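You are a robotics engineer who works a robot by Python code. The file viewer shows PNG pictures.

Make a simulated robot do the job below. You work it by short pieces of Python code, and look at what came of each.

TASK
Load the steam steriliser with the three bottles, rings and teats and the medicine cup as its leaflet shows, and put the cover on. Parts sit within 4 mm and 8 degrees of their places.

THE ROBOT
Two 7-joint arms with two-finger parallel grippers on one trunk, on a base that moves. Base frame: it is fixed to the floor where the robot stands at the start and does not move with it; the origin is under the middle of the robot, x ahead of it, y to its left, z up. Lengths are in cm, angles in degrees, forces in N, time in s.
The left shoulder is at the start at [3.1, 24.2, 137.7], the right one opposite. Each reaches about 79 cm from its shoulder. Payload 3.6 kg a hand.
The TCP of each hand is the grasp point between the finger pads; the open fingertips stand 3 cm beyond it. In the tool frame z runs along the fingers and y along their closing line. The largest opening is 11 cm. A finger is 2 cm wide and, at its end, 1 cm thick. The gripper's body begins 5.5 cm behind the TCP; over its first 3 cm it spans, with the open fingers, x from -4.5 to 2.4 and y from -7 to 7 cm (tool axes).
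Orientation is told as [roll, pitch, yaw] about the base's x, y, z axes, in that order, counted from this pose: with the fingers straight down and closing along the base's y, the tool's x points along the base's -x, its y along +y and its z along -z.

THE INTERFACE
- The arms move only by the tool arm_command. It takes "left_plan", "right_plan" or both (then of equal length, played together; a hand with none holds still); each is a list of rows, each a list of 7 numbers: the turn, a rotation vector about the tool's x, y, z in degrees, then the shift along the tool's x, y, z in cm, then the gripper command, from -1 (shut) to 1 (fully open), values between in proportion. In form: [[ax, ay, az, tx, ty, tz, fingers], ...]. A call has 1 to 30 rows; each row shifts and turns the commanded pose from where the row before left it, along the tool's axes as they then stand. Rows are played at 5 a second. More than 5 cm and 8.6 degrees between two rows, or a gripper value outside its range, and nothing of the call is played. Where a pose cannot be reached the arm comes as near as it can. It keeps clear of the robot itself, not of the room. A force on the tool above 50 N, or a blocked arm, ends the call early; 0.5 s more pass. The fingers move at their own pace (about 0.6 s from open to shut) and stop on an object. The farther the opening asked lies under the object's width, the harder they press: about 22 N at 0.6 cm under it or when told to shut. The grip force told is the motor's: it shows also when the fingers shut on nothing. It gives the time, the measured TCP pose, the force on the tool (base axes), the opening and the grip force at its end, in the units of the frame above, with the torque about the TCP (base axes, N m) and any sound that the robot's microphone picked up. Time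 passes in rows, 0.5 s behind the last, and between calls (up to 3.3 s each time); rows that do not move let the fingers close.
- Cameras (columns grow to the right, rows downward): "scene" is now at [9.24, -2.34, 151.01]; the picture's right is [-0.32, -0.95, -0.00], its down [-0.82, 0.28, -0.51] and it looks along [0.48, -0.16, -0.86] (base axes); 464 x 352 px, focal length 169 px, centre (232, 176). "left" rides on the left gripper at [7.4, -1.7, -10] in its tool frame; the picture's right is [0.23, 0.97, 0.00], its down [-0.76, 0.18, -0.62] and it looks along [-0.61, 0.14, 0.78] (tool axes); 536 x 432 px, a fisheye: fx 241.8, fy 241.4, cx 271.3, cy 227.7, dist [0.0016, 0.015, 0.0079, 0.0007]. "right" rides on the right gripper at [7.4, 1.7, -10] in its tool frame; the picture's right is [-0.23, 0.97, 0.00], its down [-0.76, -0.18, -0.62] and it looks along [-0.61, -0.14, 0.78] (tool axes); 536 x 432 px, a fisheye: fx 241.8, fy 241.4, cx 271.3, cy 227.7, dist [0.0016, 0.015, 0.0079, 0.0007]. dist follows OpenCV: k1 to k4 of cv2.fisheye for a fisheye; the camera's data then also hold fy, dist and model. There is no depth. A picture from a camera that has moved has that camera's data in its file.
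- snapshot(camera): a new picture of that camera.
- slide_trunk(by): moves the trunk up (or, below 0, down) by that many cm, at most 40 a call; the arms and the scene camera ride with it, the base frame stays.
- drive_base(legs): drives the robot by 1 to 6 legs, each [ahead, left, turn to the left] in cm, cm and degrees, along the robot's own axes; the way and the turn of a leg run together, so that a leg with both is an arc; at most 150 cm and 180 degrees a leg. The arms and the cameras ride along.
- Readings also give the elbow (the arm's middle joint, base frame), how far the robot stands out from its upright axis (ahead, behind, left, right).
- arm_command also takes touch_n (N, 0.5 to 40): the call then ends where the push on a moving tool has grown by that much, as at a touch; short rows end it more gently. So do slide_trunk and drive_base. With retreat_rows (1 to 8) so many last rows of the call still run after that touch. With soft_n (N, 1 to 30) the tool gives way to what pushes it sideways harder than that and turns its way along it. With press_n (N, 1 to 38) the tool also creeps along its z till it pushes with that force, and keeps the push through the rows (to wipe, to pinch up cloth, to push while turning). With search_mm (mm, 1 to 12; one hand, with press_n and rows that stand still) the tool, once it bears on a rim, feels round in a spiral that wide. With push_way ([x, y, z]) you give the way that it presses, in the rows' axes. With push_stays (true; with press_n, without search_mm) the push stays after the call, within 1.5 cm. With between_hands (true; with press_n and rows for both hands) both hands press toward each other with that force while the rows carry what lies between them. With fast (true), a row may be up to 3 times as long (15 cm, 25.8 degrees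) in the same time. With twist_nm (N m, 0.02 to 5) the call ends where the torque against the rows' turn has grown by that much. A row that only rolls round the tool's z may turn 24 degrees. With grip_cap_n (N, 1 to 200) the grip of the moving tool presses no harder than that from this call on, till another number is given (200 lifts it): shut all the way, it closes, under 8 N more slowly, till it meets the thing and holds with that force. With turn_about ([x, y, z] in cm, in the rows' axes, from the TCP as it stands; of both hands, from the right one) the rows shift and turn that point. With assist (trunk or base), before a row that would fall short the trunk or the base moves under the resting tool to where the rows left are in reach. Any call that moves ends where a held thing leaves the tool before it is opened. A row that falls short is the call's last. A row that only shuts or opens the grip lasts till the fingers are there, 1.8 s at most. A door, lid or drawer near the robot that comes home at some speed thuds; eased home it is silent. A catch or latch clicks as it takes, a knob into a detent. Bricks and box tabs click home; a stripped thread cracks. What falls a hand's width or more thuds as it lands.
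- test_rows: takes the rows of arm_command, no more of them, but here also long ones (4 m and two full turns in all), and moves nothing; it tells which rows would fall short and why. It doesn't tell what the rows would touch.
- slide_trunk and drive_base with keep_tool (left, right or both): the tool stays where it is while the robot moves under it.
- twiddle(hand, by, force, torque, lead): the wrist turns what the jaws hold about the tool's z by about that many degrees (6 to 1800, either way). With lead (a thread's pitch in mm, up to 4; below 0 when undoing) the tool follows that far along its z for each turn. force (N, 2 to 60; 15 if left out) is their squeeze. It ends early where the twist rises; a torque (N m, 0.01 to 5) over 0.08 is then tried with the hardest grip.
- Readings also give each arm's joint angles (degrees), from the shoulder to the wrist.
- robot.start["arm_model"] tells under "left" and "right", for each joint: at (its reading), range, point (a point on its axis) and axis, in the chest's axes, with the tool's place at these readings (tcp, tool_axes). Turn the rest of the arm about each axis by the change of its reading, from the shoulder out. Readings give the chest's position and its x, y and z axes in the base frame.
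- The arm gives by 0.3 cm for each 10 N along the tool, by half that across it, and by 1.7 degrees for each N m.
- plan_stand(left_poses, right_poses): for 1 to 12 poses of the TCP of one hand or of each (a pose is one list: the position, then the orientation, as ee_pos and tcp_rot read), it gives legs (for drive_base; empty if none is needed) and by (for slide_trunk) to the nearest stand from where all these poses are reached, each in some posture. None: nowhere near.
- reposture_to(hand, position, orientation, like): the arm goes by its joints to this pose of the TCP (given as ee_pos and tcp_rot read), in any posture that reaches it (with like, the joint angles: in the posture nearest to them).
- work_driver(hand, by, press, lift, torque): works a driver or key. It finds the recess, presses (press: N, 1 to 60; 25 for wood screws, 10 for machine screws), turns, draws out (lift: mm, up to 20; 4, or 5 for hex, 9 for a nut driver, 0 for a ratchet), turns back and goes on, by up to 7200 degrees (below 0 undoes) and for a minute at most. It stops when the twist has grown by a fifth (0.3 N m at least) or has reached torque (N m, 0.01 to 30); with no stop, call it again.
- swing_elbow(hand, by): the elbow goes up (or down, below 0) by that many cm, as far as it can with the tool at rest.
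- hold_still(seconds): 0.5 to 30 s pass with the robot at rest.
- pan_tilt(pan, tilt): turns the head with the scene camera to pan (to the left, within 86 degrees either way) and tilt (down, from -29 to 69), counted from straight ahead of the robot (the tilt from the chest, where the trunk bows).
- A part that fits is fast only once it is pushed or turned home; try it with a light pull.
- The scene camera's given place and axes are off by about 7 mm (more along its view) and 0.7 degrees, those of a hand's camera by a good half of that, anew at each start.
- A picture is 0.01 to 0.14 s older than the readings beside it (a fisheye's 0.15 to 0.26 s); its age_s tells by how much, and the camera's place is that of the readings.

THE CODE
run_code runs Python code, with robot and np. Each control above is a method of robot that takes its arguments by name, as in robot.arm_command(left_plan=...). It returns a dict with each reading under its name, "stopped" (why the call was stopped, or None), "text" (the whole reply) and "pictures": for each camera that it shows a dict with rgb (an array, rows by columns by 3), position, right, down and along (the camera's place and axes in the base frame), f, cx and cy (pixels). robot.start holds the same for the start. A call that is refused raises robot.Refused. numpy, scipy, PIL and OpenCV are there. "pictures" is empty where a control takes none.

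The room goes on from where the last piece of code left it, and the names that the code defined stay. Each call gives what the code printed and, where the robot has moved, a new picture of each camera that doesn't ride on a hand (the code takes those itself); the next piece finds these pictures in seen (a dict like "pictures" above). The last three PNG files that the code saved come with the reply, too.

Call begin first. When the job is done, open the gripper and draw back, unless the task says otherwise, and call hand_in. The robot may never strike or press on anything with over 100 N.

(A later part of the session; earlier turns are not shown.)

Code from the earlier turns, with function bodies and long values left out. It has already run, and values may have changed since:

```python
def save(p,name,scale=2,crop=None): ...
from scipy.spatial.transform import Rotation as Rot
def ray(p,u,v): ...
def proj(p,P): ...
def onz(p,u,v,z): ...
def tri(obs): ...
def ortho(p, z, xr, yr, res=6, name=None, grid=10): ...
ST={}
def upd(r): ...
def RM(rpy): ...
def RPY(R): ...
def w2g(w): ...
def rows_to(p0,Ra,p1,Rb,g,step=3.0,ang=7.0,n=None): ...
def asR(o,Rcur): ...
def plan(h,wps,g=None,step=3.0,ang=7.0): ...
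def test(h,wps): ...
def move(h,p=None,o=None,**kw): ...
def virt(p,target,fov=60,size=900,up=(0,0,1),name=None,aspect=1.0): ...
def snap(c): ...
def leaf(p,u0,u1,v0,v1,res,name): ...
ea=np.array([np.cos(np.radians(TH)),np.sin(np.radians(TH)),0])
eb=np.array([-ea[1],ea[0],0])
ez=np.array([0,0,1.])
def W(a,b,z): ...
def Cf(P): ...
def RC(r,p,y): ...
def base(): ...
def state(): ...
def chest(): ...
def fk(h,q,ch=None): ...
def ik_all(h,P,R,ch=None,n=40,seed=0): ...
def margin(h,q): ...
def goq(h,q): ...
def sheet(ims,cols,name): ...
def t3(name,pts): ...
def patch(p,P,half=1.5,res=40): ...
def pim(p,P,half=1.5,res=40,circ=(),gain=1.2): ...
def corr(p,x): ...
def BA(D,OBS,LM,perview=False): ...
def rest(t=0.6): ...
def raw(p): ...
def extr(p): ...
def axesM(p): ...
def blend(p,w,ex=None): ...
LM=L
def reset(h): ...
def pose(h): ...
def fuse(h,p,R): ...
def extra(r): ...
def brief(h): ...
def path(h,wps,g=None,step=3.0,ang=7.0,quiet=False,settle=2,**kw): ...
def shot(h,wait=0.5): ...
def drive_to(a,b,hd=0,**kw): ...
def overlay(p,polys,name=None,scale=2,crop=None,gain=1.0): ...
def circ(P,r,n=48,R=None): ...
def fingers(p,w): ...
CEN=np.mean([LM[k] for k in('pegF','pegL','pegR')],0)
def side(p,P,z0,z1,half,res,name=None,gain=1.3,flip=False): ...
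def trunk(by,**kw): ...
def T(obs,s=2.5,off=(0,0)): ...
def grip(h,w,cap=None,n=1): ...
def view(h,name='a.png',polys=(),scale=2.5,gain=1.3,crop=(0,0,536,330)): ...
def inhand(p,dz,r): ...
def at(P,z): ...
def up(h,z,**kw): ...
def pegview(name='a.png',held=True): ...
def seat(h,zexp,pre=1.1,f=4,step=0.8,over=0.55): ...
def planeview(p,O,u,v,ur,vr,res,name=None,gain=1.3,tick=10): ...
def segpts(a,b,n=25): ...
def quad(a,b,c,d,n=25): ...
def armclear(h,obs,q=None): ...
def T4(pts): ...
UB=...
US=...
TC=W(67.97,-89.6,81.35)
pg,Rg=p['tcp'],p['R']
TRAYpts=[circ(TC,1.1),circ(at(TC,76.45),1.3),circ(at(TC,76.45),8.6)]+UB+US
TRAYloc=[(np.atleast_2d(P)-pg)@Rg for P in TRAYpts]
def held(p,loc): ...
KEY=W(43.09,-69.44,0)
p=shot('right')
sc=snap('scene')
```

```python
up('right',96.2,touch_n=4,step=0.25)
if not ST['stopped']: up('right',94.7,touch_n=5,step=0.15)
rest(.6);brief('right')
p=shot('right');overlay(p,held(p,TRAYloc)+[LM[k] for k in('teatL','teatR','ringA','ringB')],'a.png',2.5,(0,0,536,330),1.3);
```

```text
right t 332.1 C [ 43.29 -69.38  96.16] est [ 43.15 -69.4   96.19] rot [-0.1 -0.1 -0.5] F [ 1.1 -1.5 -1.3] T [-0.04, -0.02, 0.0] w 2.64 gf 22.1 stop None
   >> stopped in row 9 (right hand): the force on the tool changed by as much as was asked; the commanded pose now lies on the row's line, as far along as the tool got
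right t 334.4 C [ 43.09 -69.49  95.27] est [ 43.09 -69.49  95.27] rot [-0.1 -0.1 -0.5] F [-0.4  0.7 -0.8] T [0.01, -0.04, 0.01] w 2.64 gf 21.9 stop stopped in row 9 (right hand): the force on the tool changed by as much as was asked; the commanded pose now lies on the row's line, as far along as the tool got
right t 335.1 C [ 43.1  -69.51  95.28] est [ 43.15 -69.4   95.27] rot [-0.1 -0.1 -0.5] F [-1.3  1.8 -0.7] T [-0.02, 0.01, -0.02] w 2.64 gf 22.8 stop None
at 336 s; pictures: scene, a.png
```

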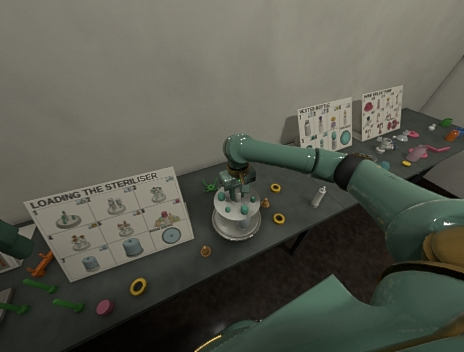

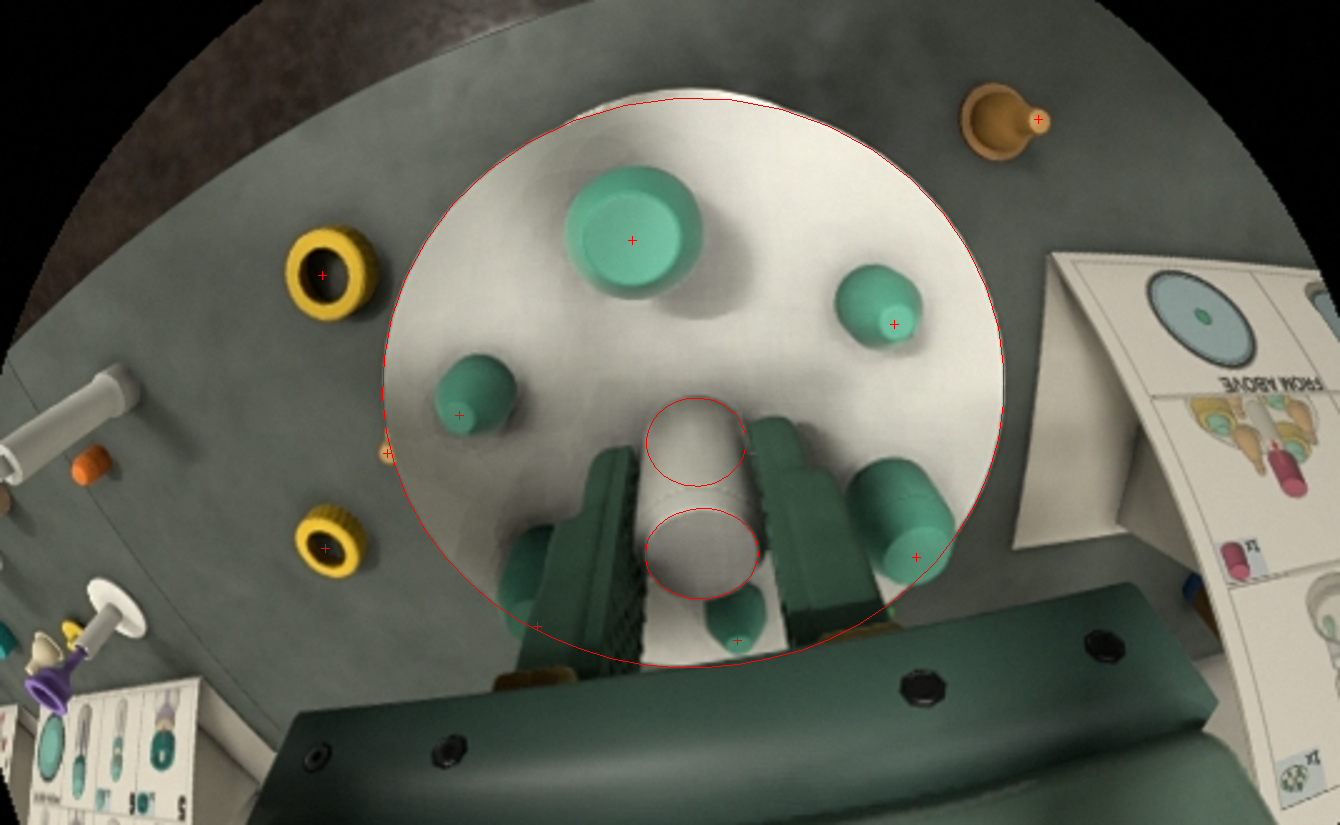

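```python
grip('right',4.4);up('right',100,step=1.2);up('right',104)
def traypt(P,dz=14.65,yaw=4.75):
    return at(KEY,0)+Rot.from_euler('z',yaw,degrees=True).apply(P-at(TC,0))+dz*ez
PB=[traypt(P) for P in UB];PS=[traypt(P) for P in US];PH=traypt(TC)
G=[]
for (a,b,z,r_,p_,y_) in [(46,-69.4,103,0,0,0),(45,-68,103,0,0,-55),(44,-71,103,0,0,70),(36,-69.4,102,0,-30,0)]:
    path('right',[(W(a,b,z),RC(r_,p_,y_))],g=w2g(9));G.append(shot('right'))
sheet([pim(p,P,1.6,60,(0.95,) if j<3 else (0.4,) if j<6 else (1.1,)) for p in G for j,P in enumerate(PB+PS+[PH])],7,'a.png')
overlay(G[3],PB+PS+[PH,circ(at(KEY,91.1),8.6)],'b.png',2.5,(0,0,536,330),1.3);
```

```text
right t 336.1 C [ 43.06 -69.47  95.24] est [ 43.15 -69.4   95.27] rot [-0.1 -0.1 -0.5] F [ 0.  -0.2  0.3] T [0.01, 0.01, -0.02] w 4.44 gf 0.2 stop None
right t 337.5 C [ 43.05 -69.44  99.99] est [ 43.12 -69.41 100.  ] rot [-0.1 -0.1 -0.5] F [-0.2  0.6  0.1] T [0.01, 0.02, 0.0] w 4.44 gf 0.0 stop None
right t 338.4 C [ 43.04 -69.45 104.  ] est [ 43.11 -69.42 104.  ] rot [-0.1 -0.1 -0.5] F [-0.4 -0.9  0.3] T [0.03, 0.01, -0.01] w 4.44 gf 0.0 stop None
right t 339.3 C [ 45.91 -69.51 103.09] est [ 45.98 -69.42 103.02] rot [-0.1  0.   0. ] F [-0.7 -0.2  1.3] T [0.03, -0.01, 0.0] w 8.99 gf 0.1 stop None
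right t 341.9 C [ 45.09 -67.99 102.98] est [ 45.02 -68.   103.  ] rot [  0.1   0.  -55. ] F [-0.  -0.4  1.1] T [0.03, 0.02, -0.03] w 8.99 gf 0.1 stop None
right t 346.5 C [ 44.05 -71.15 103.03] est [ 44.01 -71.03 103.01] rot [ 0.1 -0.2 69.9] F [-0.9  0.   0. ] T [-0.01, 0.0, -0.02] w 8.99 gf 0.1 stop None
right t 349.7 C [ 35.88 -69.45 101.96] est [ 35.98 -69.41 101.99] rot [ -0.1 -29.9   0.1] F [ 0.1  0.3 -0.8] T [0.01, 0.01, -0.02] w 8.99 gf 0.1 stop None
at 350 s; pictures: scene, a.png, b.png
```

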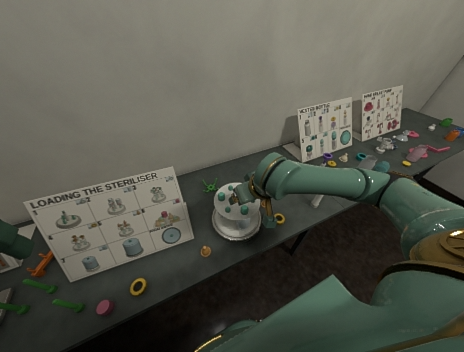

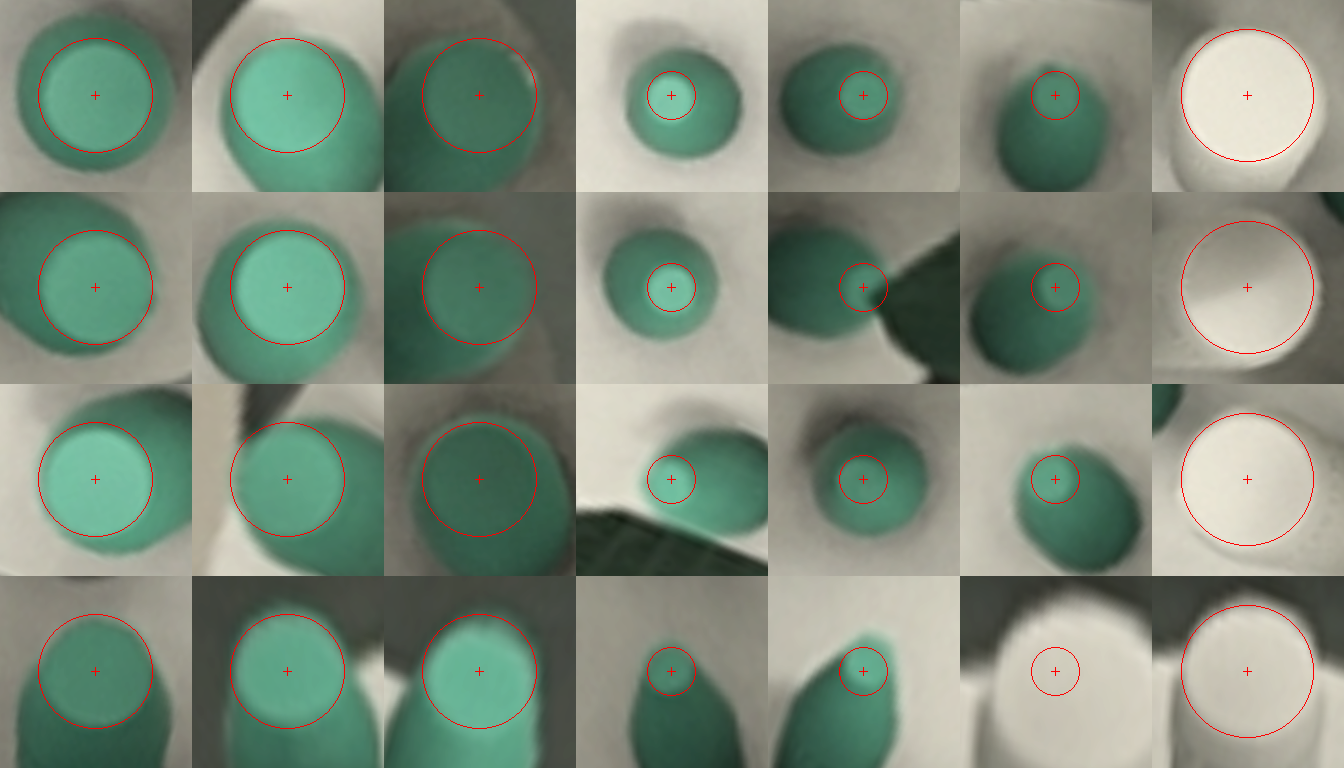

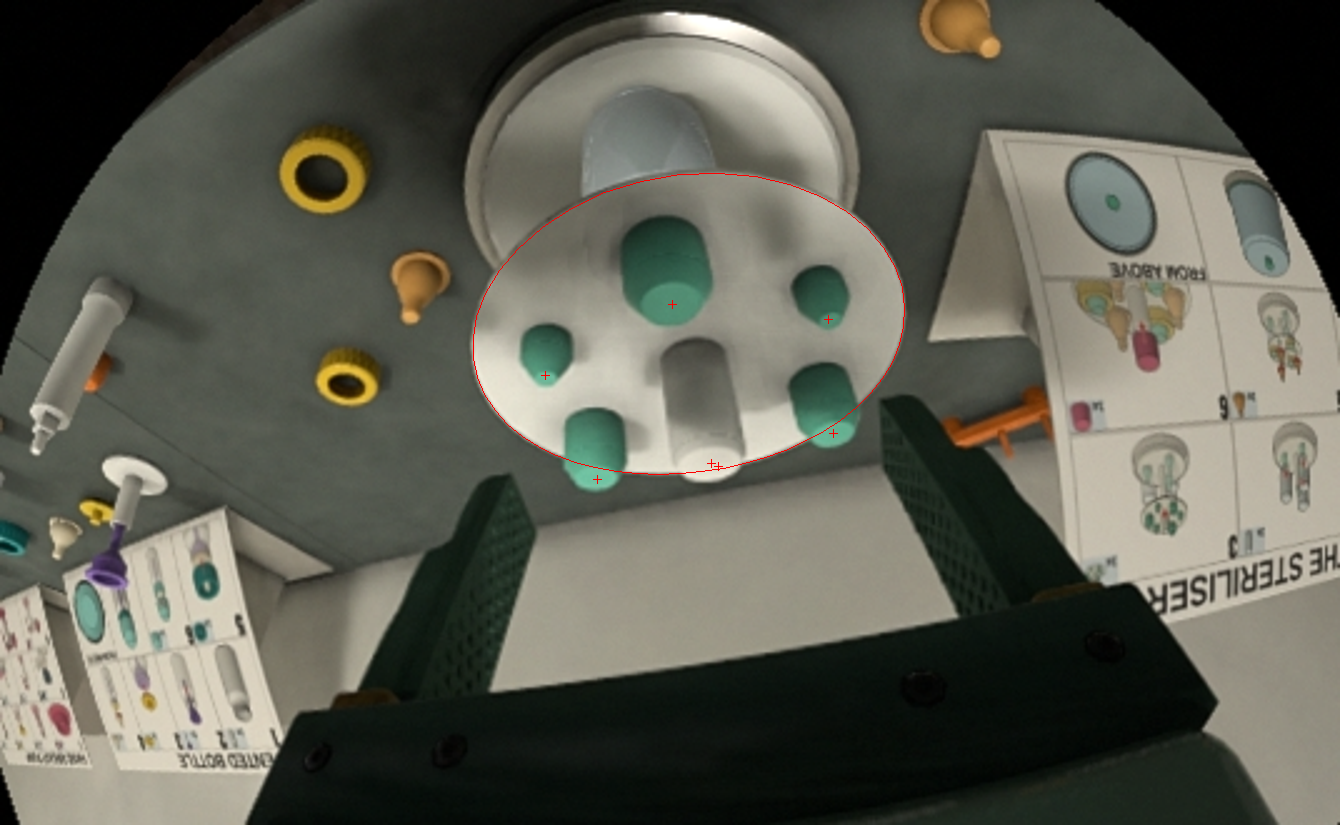

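```python
def down_on(h,P,ztcp,yaw,w,zhigh=104,via=None):
    p,_=pose(h)
    wp=[]
    if p[2]<zhigh-.5: wp.append((at(p,zhigh),None))
    if via: wp+=via
    wp+=[(at(P,zhigh),RC(0,0,yaw))]
    path(h,wp,g=w2g(w),quiet=True)
    move(h,at(P,ztcp+6),step=2,quiet=True)
    move(h,at(P,ztcp),touch_n=4,step=0.8)
def ringpolys(P): return [circ(at(P,77.72),2.35),circ(at(P,77.72),1.5)]
down_on('right',LM['ringA'],79.4,0,6.4)
p=view('right','a.png',ringpolys(LM['ringA']))
pim(p,at(LM['ringA'],77.72),3.5,80,(1.5,2.35)).save('b.png')
```

```text
right t 357.7 C [ 35.4  -86.22  79.46] est [ 35.46 -86.13  79.41] rot [-0.1  0.1  0.3] F [-0.2  0.2  0.1] T [-0.02, 0.0, 0.0] w 6.39 gf 0.0 stop None
at 358 s; pictures: scene, a.png, b.png
```

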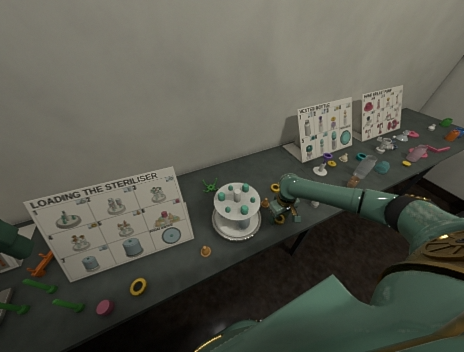

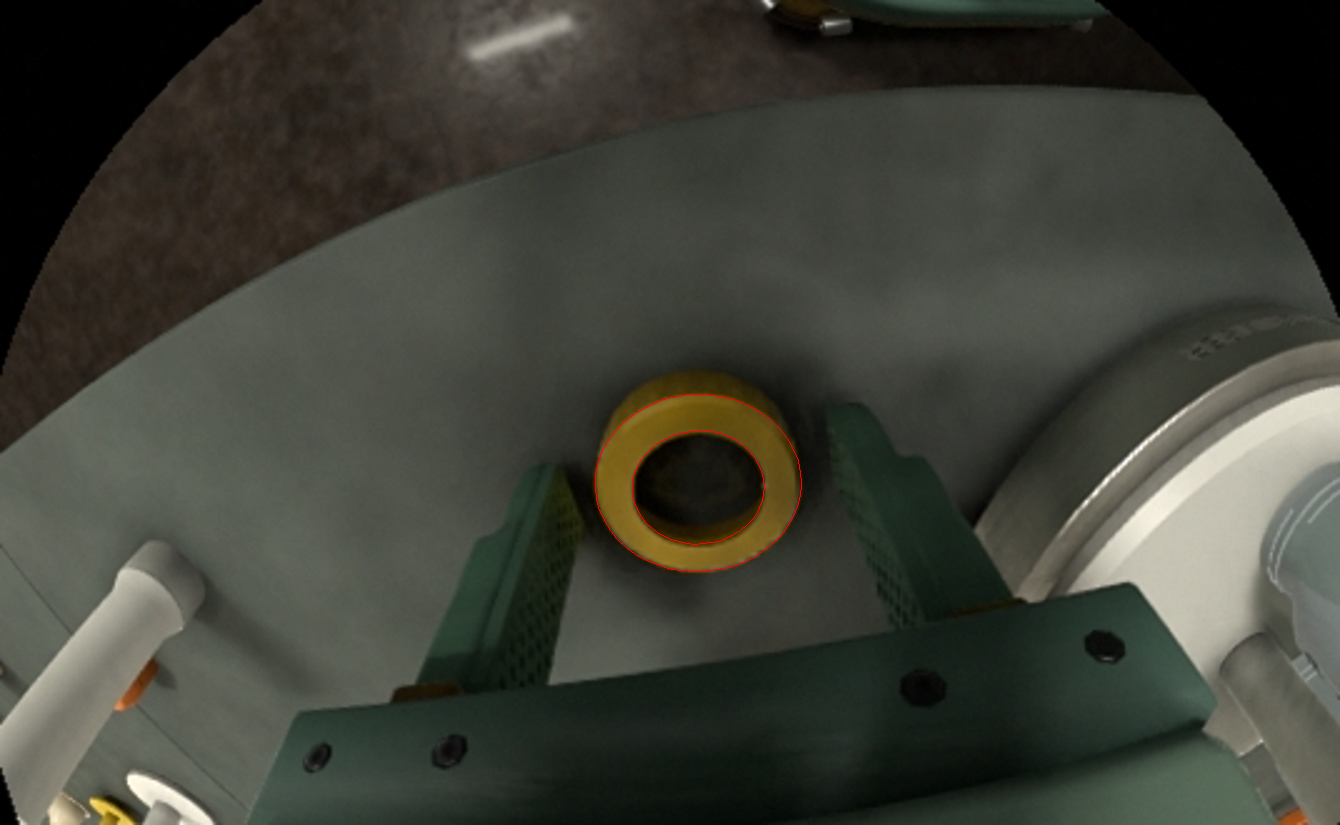

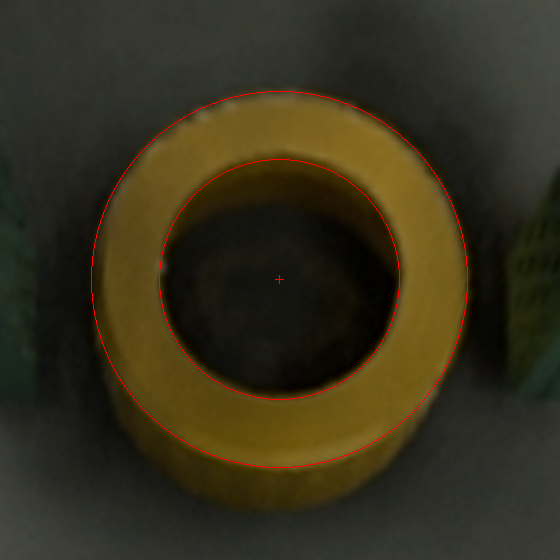

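```python
def ringheld(p): return [inhand(p,1.68,2.35),inhand(p,1.68,1.5)]
def carry(h,P,zt,yaw,zhigh=104):
    p,_=pose(h)
    up(h,p[2]+3,step=1.2,quiet=True,settle=0)
    path(h,[(at(p,zhigh),None),(at(P,zhigh),RC(0,0,yaw))],quiet=True)
    move(h,at(P,zt),step=1.5)
grip('right',0,cap=12)
carry('right',PB[0],97.8,0)
p=shot('right');overlay(p,ringheld(p)+[circ(PB[0],.95)]+PB+PS,'a.png',2.5,(0,0,536,330),1.3);
```

```text
right t 359.4 C [ 35.41 -86.22  79.47] est [ 35.46 -86.13  79.41] rot [-0.1  0.2  0.3] F [-0.4  0.4  0.7] T [0.0, 0.02, 0.0] w 4.6 gf 11.0 stop None
right t 365.3 C [ 37.17 -69.25  97.69] est [ 37.27 -69.36  97.78] rot [0.3 0.  0.1] F [-0.6 -0.1 -0.5] T [-0.02, 0.02, -0.02] w 4.6 gf 10.5 stop None
at 366 s; pictures: scene, a.png
```

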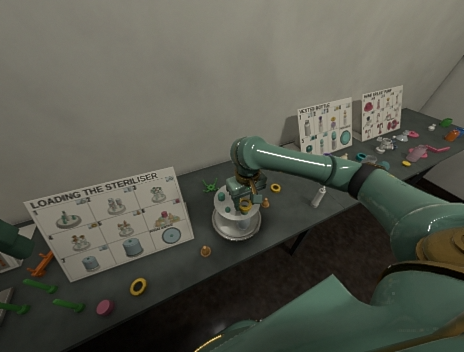

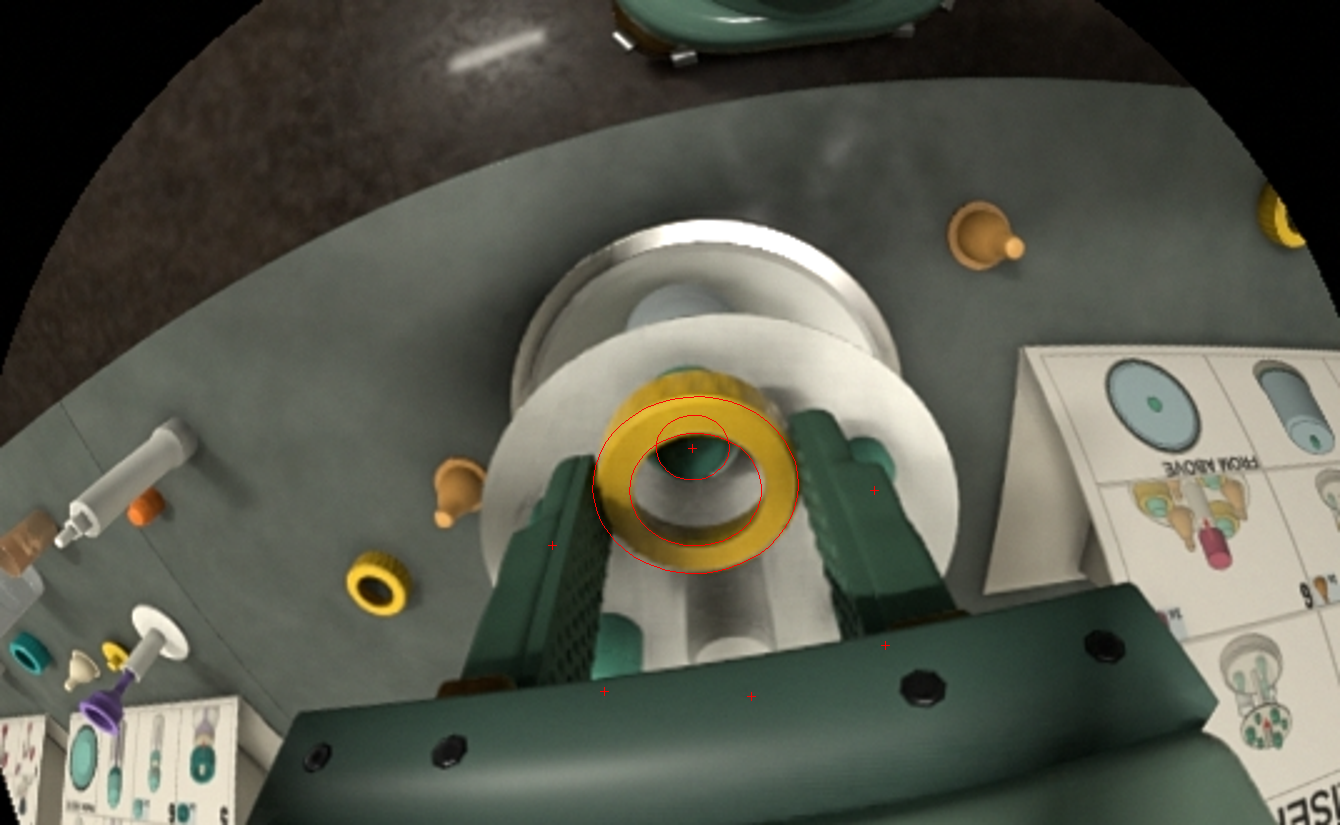

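```python
def trayview(name='a.png',extra_=()):
    return view('right',name,PB+PS+[PH,circ(at(KEY,91.1),8.6)]+list(extra_))
if seat('right',94.45,pre=0.7,f=3,step=0.4,over=0.45):
    grip('right',5.8);up('right',98,step=1);up('right',104)
    move('right',W(46,-69.4,104))
    p=trayview('a.png',[circ(at(PB[0],92.77),2.35)])
```

```text
right t 367.6 C [ 37.23 -69.36  95.21] est [ 37.26 -69.36  95.16] rot [ 0.2  0.1 -0.4] F [-0.5  0.3  0. ] T [-0.04, -0.02, -0.01] w 4.6 gf 10.3 stop None
right t 369.4 C [ 37.28 -69.45  94.02] est [ 37.27 -69.38  94.  ] rot [ 0.2  0.  -0.5] F [-0.2 -0.   1.9] T [-0.03, 0.01, 0.0] w 4.6 gf 10.5 stop None
seat z 94.02 expected 94.45 ok False
at 369 s; pictures: scene
```

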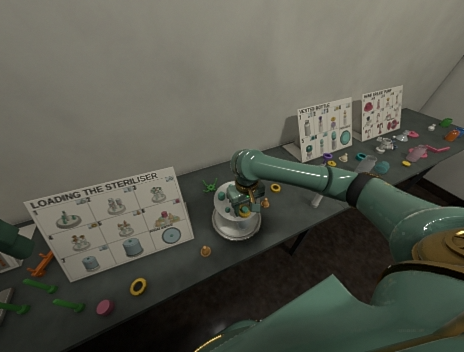

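```python
p1=shot('right');brief('right')
up('right',94.45,step=0.2)
p2=shot('right')
sheet([overlay(p,ringheld(p)+[circ(PB[0],.95),circ(at(KEY,91.1),8.6),circ(at(CEN,79.3),10.3)]+PB+PS,None,3,(160,60,400,290),1.3) for p in(p1,p2)],2,'a.png')
```

```text
right t 369.9 C [ 37.28 -69.44  94.02] est [ 37.27 -69.38  94.  ] rot [ 0.2  0.1 -0.4] F [-0.5 -1.3  2.4] T [0.01, -0.01, -0.06] w 4.6 gf 10.7 stop None
right t 371.0 C [ 37.27 -69.3   94.48] est [ 37.27 -69.36  94.46] rot [ 0.2  0.1 -0.4] F [0.6 0.3 0.4] T [0.0, 0.0, -0.03] w 4.6 gf 10.4 stop None
at 372 s; pictures: scene, a.png
```

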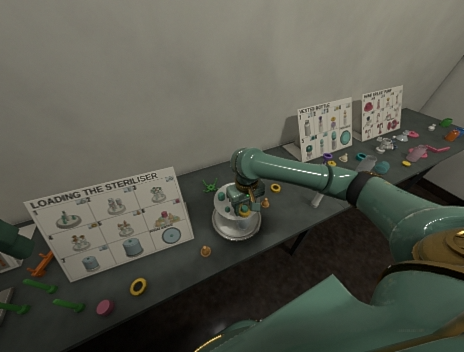

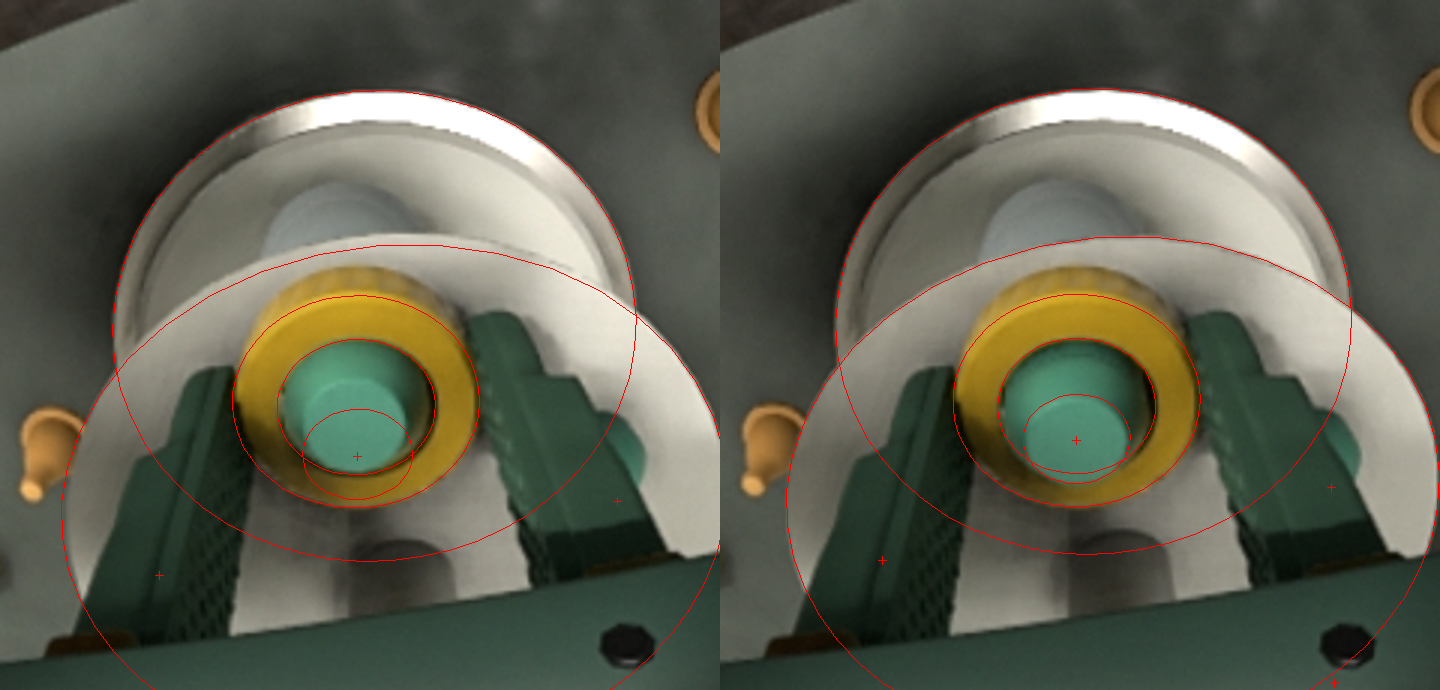

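```python
grip('right',5.8);up('right',98,step=1);up('right',104)
move('right',W(46,-69.4,104))
p=trayview('a.png',[circ(at(PB[0],92.77),2.35)])
down_on('right',LM['ringB'],79.4,0,6.4)
p=shot('right');pim(p,at(LM['ringB'],77.72),4.5,70,(1.5,2.35)).save('b.png')
```

```text
right t 372.1 C [ 37.36 -69.38  94.34] est [ 37.27 -69.36  94.46] rot [ 0.2  0.1 -0.4] F [-0.3 -0.7  0. ] T [0.0, -0.01, 0.01] w 5.79 gf 0.1 stop None
right t 373.4 C [ 37.38 -69.29  97.96] est [ 37.29 -69.35  97.99] rot [ 0.2  0.1 -0.4] F [ 0.2  0.1 -0.3] T [0.01, 0.0, 0.01] w 5.79 gf 0.1 stop None
right t 374.6 C [ 37.37 -69.32 103.91] est [ 37.31 -69.34 103.98] rot [ 0.2  0.2 -0.4] F [-0.   0.2 -0.4] T [0.02, 0.02, 0.0] w 5.79 gf 0.1 stop None
right t 375.8 C [ 46.04 -69.38 104.09] est [ 46.01 -69.4  104.02] rot [ 0.2  0.2 -0.4] F [-0.4 -0.1  0.2] T [-0.02, -0.02, 0.02] w 5.79 gf 0.1 stop None
   >> right hand out of reach, approached as far as the arm can: row 7 (row 7: the arm is stretched; short by 0.5 cm and 0.0 degrees)
right t 383.7 C [ 50.55 -94.99  80.56] est [ 50.55 -94.99  80.56] rot [-0.2  0.   0.2] F [0.1 0.7 0.4] T [0.01, 0.03, 0.02] w 6.42 gf 0.1 stop None
at 384 s; pictures: scene, a.png, b.png
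```

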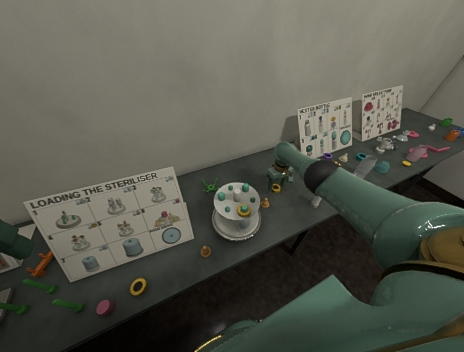

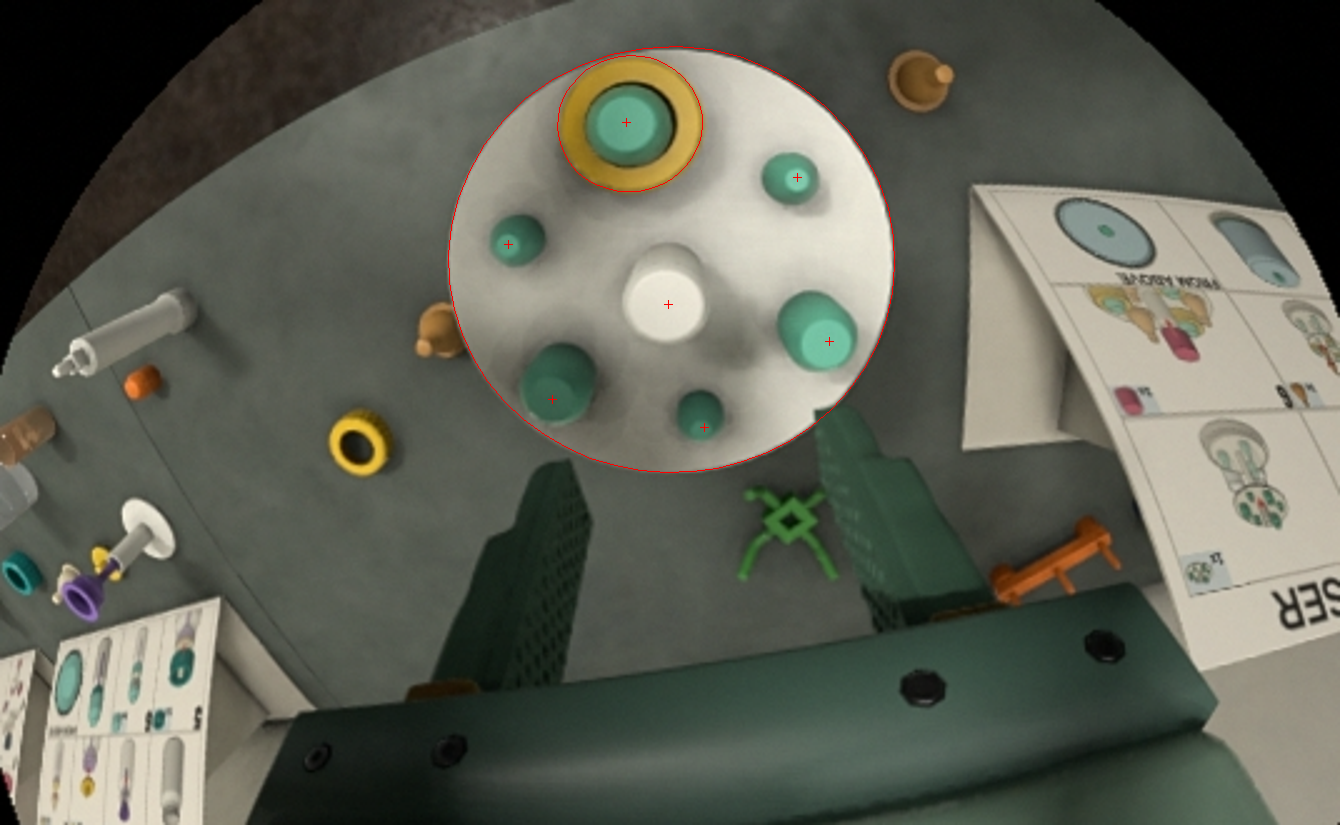

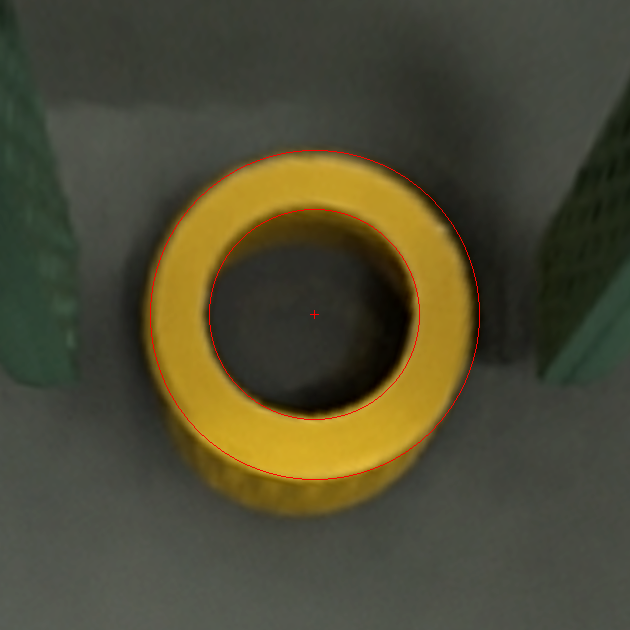

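```python
up('right',104);trunk(-6)
RB=LM['ringB']+0.07*eb
down_on('right',RB,79.4,0,6.4,zhigh=98)
p=shot('right');pim(p,at(RB,77.72),4.5,70,(1.5,2.35)).save('b.png')
print(armclear('right',circ(at(KEY,92),8.6)))
```

```text
right t 386.5 C [ 50.54 -95.08 104.2 ] est [ 50.54 -95.03 104.1 ] rot [-0.3  0.   0.4] F [ 0.2  0.6 -0.4] T [-0.01, -0.03, -0.01] w 6.42 gf 0.0 stop None
left C [ 26.81 -26.56 117.72] rot [ 0.2 -0.3  0.2] elbow [ 16.92   0.44 134.48] q [145.5, 55.4, -103.5, 132.9, 163.6, -112.3, 111.5] w 11.04
right C [ 50.47 -95.13  98.18] rot [-0.4  0.   0.2] elbow [ 22.17 -96.05 112.91] q [72.1, 54.7, -51.2, 69.2, 113.6, -125.0, 51.4] w 6.42
base [ -3.72 -47.54   0.3 ] chest [  0.99 -47.78 120.16] trunk [-31.5, 44.8] out [60.1, 31.6, 54.9, 55.6]
right t 393.9 C [ 50.52 -95.13  79.34] est [ 50.54 -95.06  79.39] rot [ 0.2 -0.2 -0.3] F [-0.6  0.4 -0.4] T [0.02, 0.0, -0.02] w 6.42 gf 0.0 stop None
{'upper': 20.1, 'elbow': 17.0, 'fore': 15.2, 'wrist': 14.7, 'flange': 14.8, 'cam': 13.0}
at 394 s; pictures: scene, b.png
```

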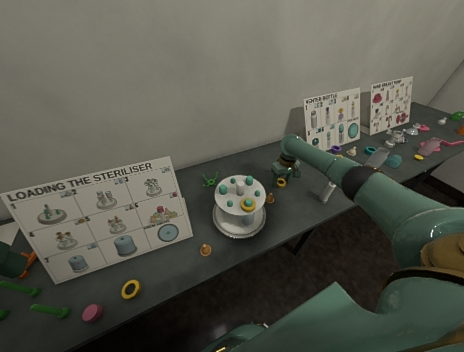

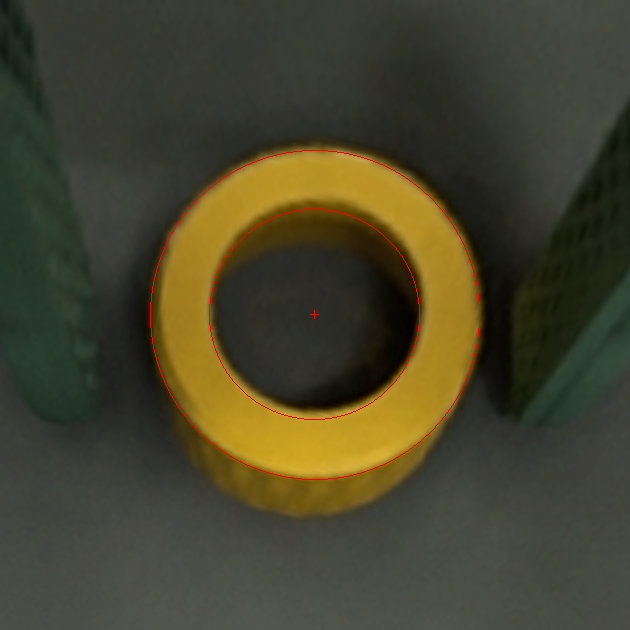

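```python
move('right',at(RB+0.07*ea,79.4),quiet=True)
grip('right',0,cap=12)
up('right',83,step=1.2,quiet=True);up('right',104)
test('right',[(at(PB[2],104),RC(0,0,-55)),(at(PB[2],94.5),None)])
path('right',[(at(PB[2],104),RC(0,0,-55))]);move('right',at(PB[2],97.8),step=1.5)
p=shot('right');overlay(p,ringheld(p)+[circ(PB[2],.95)]+PB+PS+[circ(at(KEY,91.1),8.6)],'a.png',2.5,(0,0,536,330),1.3);
```

```text
right t 396.4 C [ 50.58 -94.96  79.37] est [ 50.62 -95.02  79.4 ] rot [ 0.2 -0.1 -0.3] F [-1.  -0.3  1.1] T [-0.01, -0.02, -0.03] w 4.55 gf 11.3 stop None
right t 399.9 C [ 50.45 -95.14 103.94] est [ 50.59 -95.06 103.99] rot [ 0.2  0.  -0.3] F [ 0.6 -0.7 -0.2] T [-0.01, 0.0, 0.0] w 4.55 gf 11.0 stop None
   >> every row is in reach
right t 402.0 C [ 45.91 -74.58 104.01] est [ 45.94 -74.52 104.  ] rot [  0.1   0.2 -54.9] F [-0.1  0.2 -0.1] T [0.02, 0.02, 0.0] w 4.55 gf 11.0 stop None
right t 403.5 C [ 45.88 -74.53  97.79] est [ 45.93 -74.51  97.8 ] rot [  0.2  -0.1 -55. ] F [ 0.  -0.2  0.3] T [0.04, 0.0, 0.0] w 4.55 gf 11.2 stop None
at 404 s; pictures: scene, a.png
```

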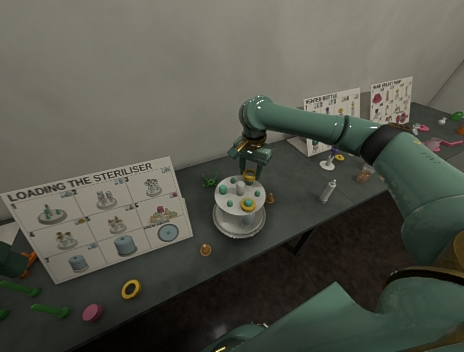

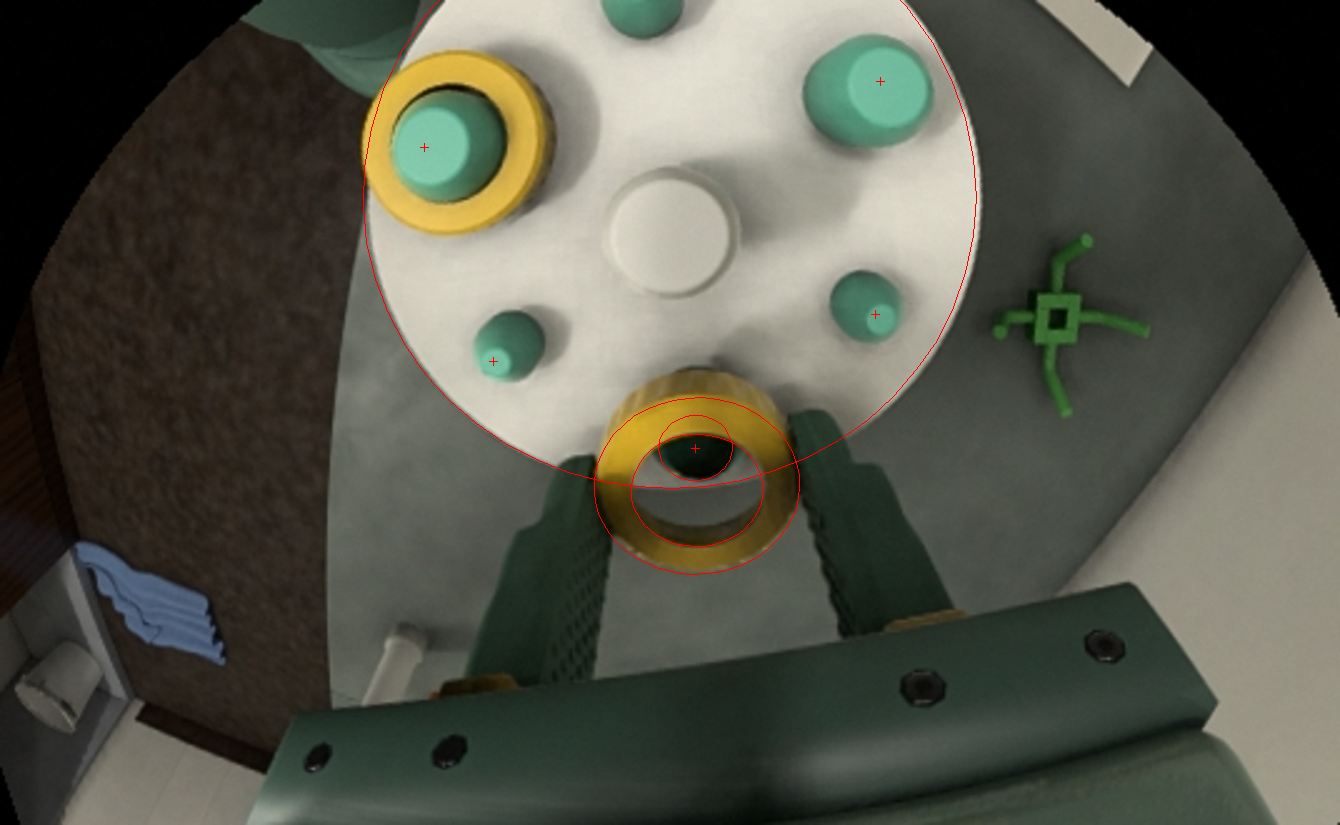

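```python
move('right',at(PB[2],94.5),touch_n=2.5,step=0.35)
p=shot('right');overlay(p,ringheld(p)+[circ(PB[2],.95)]+PB+PS+[circ(at(KEY,91.1),8.6)],'a.png',2.5,(0,0,536,330),1.3);
```

```text
right t 406.6 C [ 45.85 -74.57  94.37] est [ 45.92 -74.52  94.47] rot [  0.2  -0.1 -55. ] F [-0.2 -0.   0.1] T [-0.02, 0.02, 0.01] w 4.55 gf 10.9 stop None
at 407 s; pictures: scene, a.png
```

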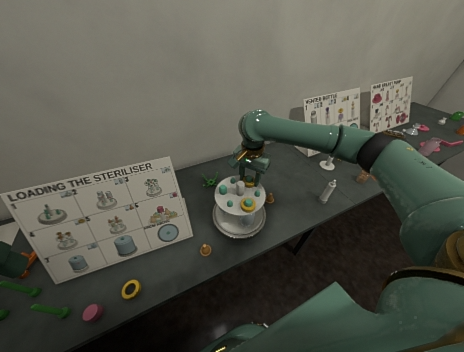

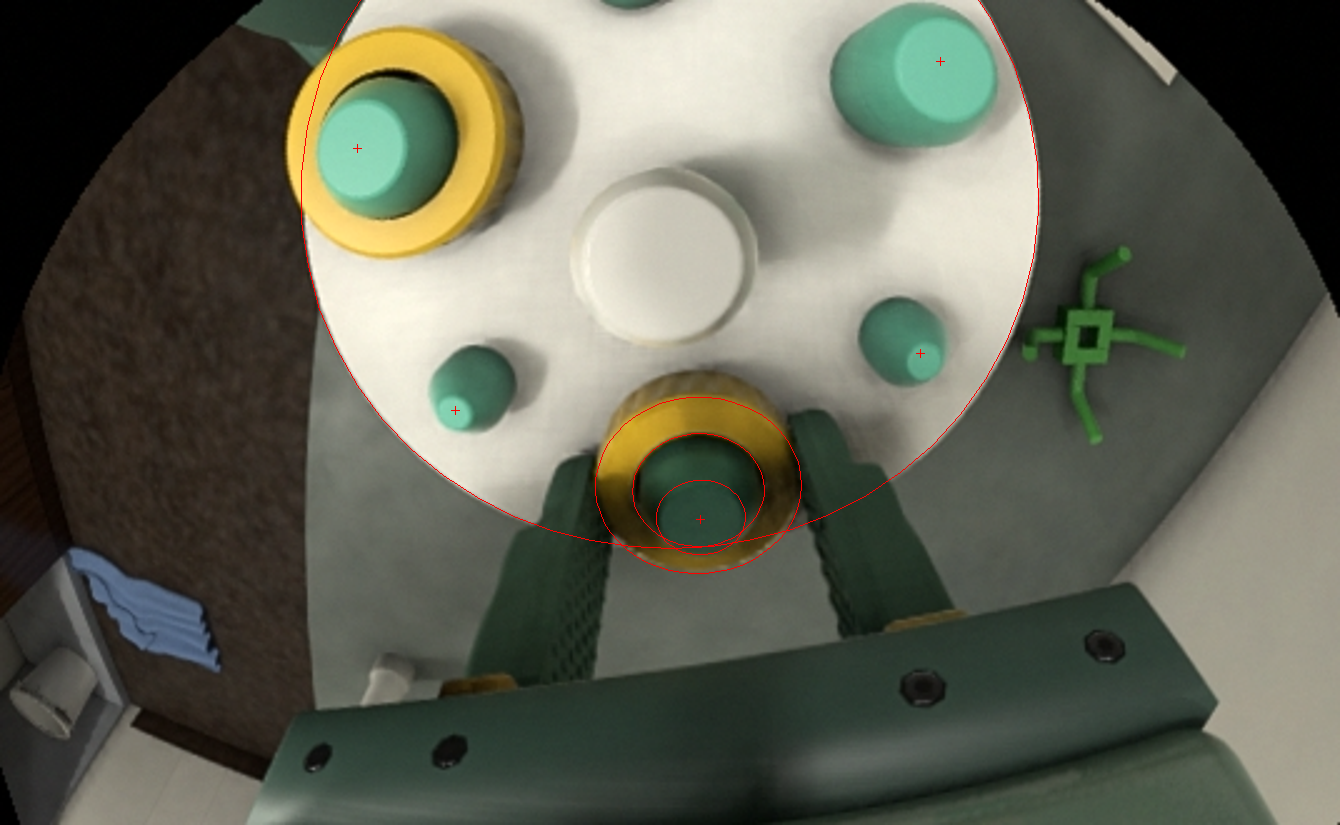

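```python
grip('right',5.8);up('right',98,step=1);up('right',104)
p=trayview('a.png',[circ(at(PB[i],92.77),2.35) for i in(0,2)])
move('right',W(33,-72,106),RC(0,0,0))
drive_to(-5,-19)
RC3=W(34.28,-29.5,77.72)
down_on('right',RC3,79.4,0,6.4,zhigh=100)
p=shot('right');pim(p,RC3,4.5,70,(1.5,2.35)).save('b.png')
```

```text
right t 407.7 C [ 45.9  -74.58  94.42] est [ 45.92 -74.52  94.47] rot [  0.2  -0.1 -55. ] F [-0.3 -0.8  0.5] T [-0.03, -0.01, 0.0] w 5.84 gf 0.0 stop None
right t 409.0 C [ 46.12 -74.65  98.1 ] est [ 45.96 -74.55  98.02] rot [  0.2  -0.1 -55. ] F [0.4 0.1 0.5] T [0.03, -0.04, -0.05] w 5.84 gf 0.0 stop None
right t 410.0 C [ 45.97 -74.61 103.93] est [ 45.96 -74.56 103.99] rot [  0.1   0.  -55. ] F [-1.1 -0.1  0.8] T [0.03, 0.01, 0.01] w 5.84 gf 0.0 stop None
right t 412.7 C [ 32.94 -72.07 106.09] est [ 32.99 -72.01 106.02] rot [0.  0.1 0.2] F [ 0.2  0.8 -0.1] T [-0.02, 0.0, -0.01] w 5.84 gf 0.1 stop None
base [ -5.01 -19.25  -0.1 ] stop None out [42.6, 31.9, 55.0, 56.5]
right t 422.6 C [ 34.36 -29.46  79.41] est [ 34.3  -29.49  79.4 ] rot [ 0.  -0.3  0.2] F [-0.4  0.2  0.2] T [-0.02, 0.03, 0.0] w 6.44 gf 0.0 stop None
at 423 s; pictures: scene, a.png, b.png
```

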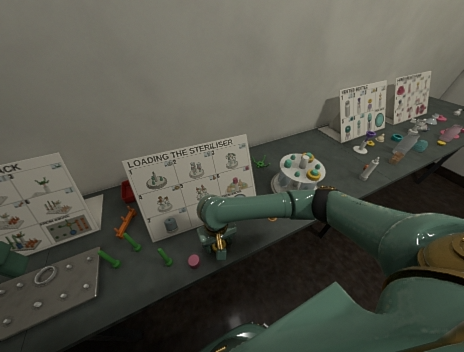

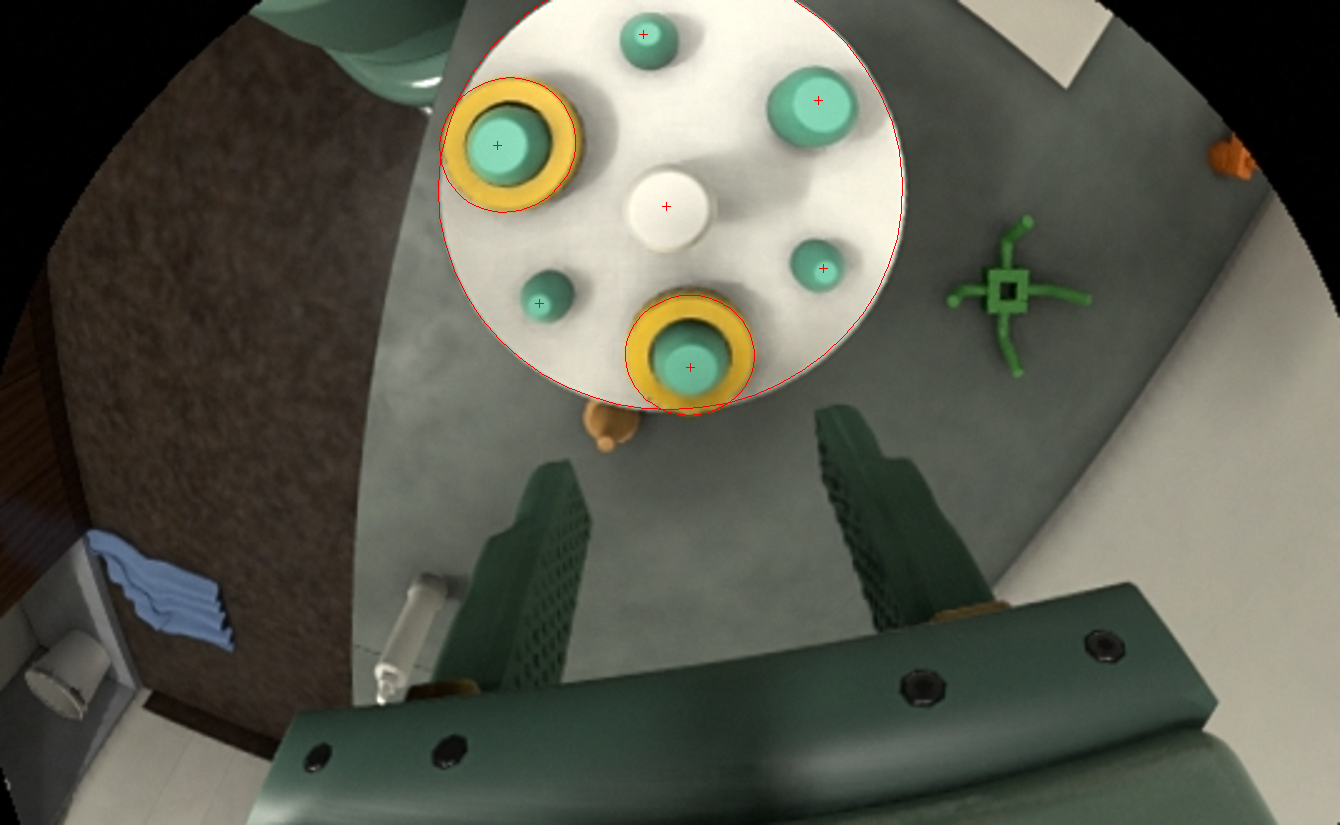

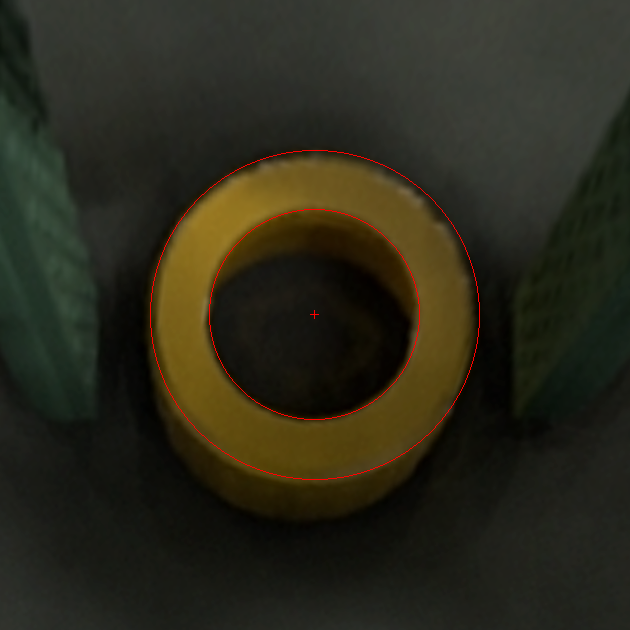

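```python
grip('right',0,cap=12)
up('right',83,step=1.2,quiet=True);up('right',104)
wp=[(W(36,-58,104),RC(0,0,30)),(at(PB[1],104),RC(0,0,55))]
test('right',wp+[(at(PB[1],94.5),None)])
path('right',wp);move('right',at(PB[1],97.8),step=1.5)
p=shot('right');overlay(p,ringheld(p)+[circ(PB[1],.95)]+PB+PS+[PH,circ(at(KEY,91.1),8.6)],'a.png',2.5,(0,0,536,330),1.3);
sheet([pim(p,P,1.6,60,(0.95,) if j<3 else (0.4,) if j<6 else (1.1,)) for j,P in enumerate(PB+PS+[PH])],7,'b.png')
```

```text
right t 424.3 C [ 34.31 -29.47  79.41] est [ 34.3  -29.49  79.4 ] rot [ 0.  -0.2  0.1] F [ 0.3  0.1 -0.3] T [0.02, 0.01, 0.0] w 4.55 gf 10.7 stop None
right t 427.6 C [ 34.34 -29.64 104.  ] est [ 34.31 -29.51 104.  ] rot [-0.1 -0.2  0.1] F [-0.1  0.3 -0.1] T [0.0, -0.02, 0.01] w 4.55 gf 11.0 stop None
   >> every row is in reach
right t 431.4 C [ 46.   -64.58 103.92] est [ 46.03 -64.44 103.98] rot [ 0.4  0.  55. ] F [-0.2  0.6 -0.9] T [-0.01, 0.0, -0.03] w 4.55 gf 10.9 stop None
right t 432.8 C [ 45.84 -64.37  97.82] est [ 46.  -64.4  97.8] rot [ 0.   0.  55.1] F [0.5 0.4 0.2] T [-0.01, 0.02, 0.01] w 4.55 gf 10.9 stop None
at 433 s; pictures: scene, a.png, b.png
```

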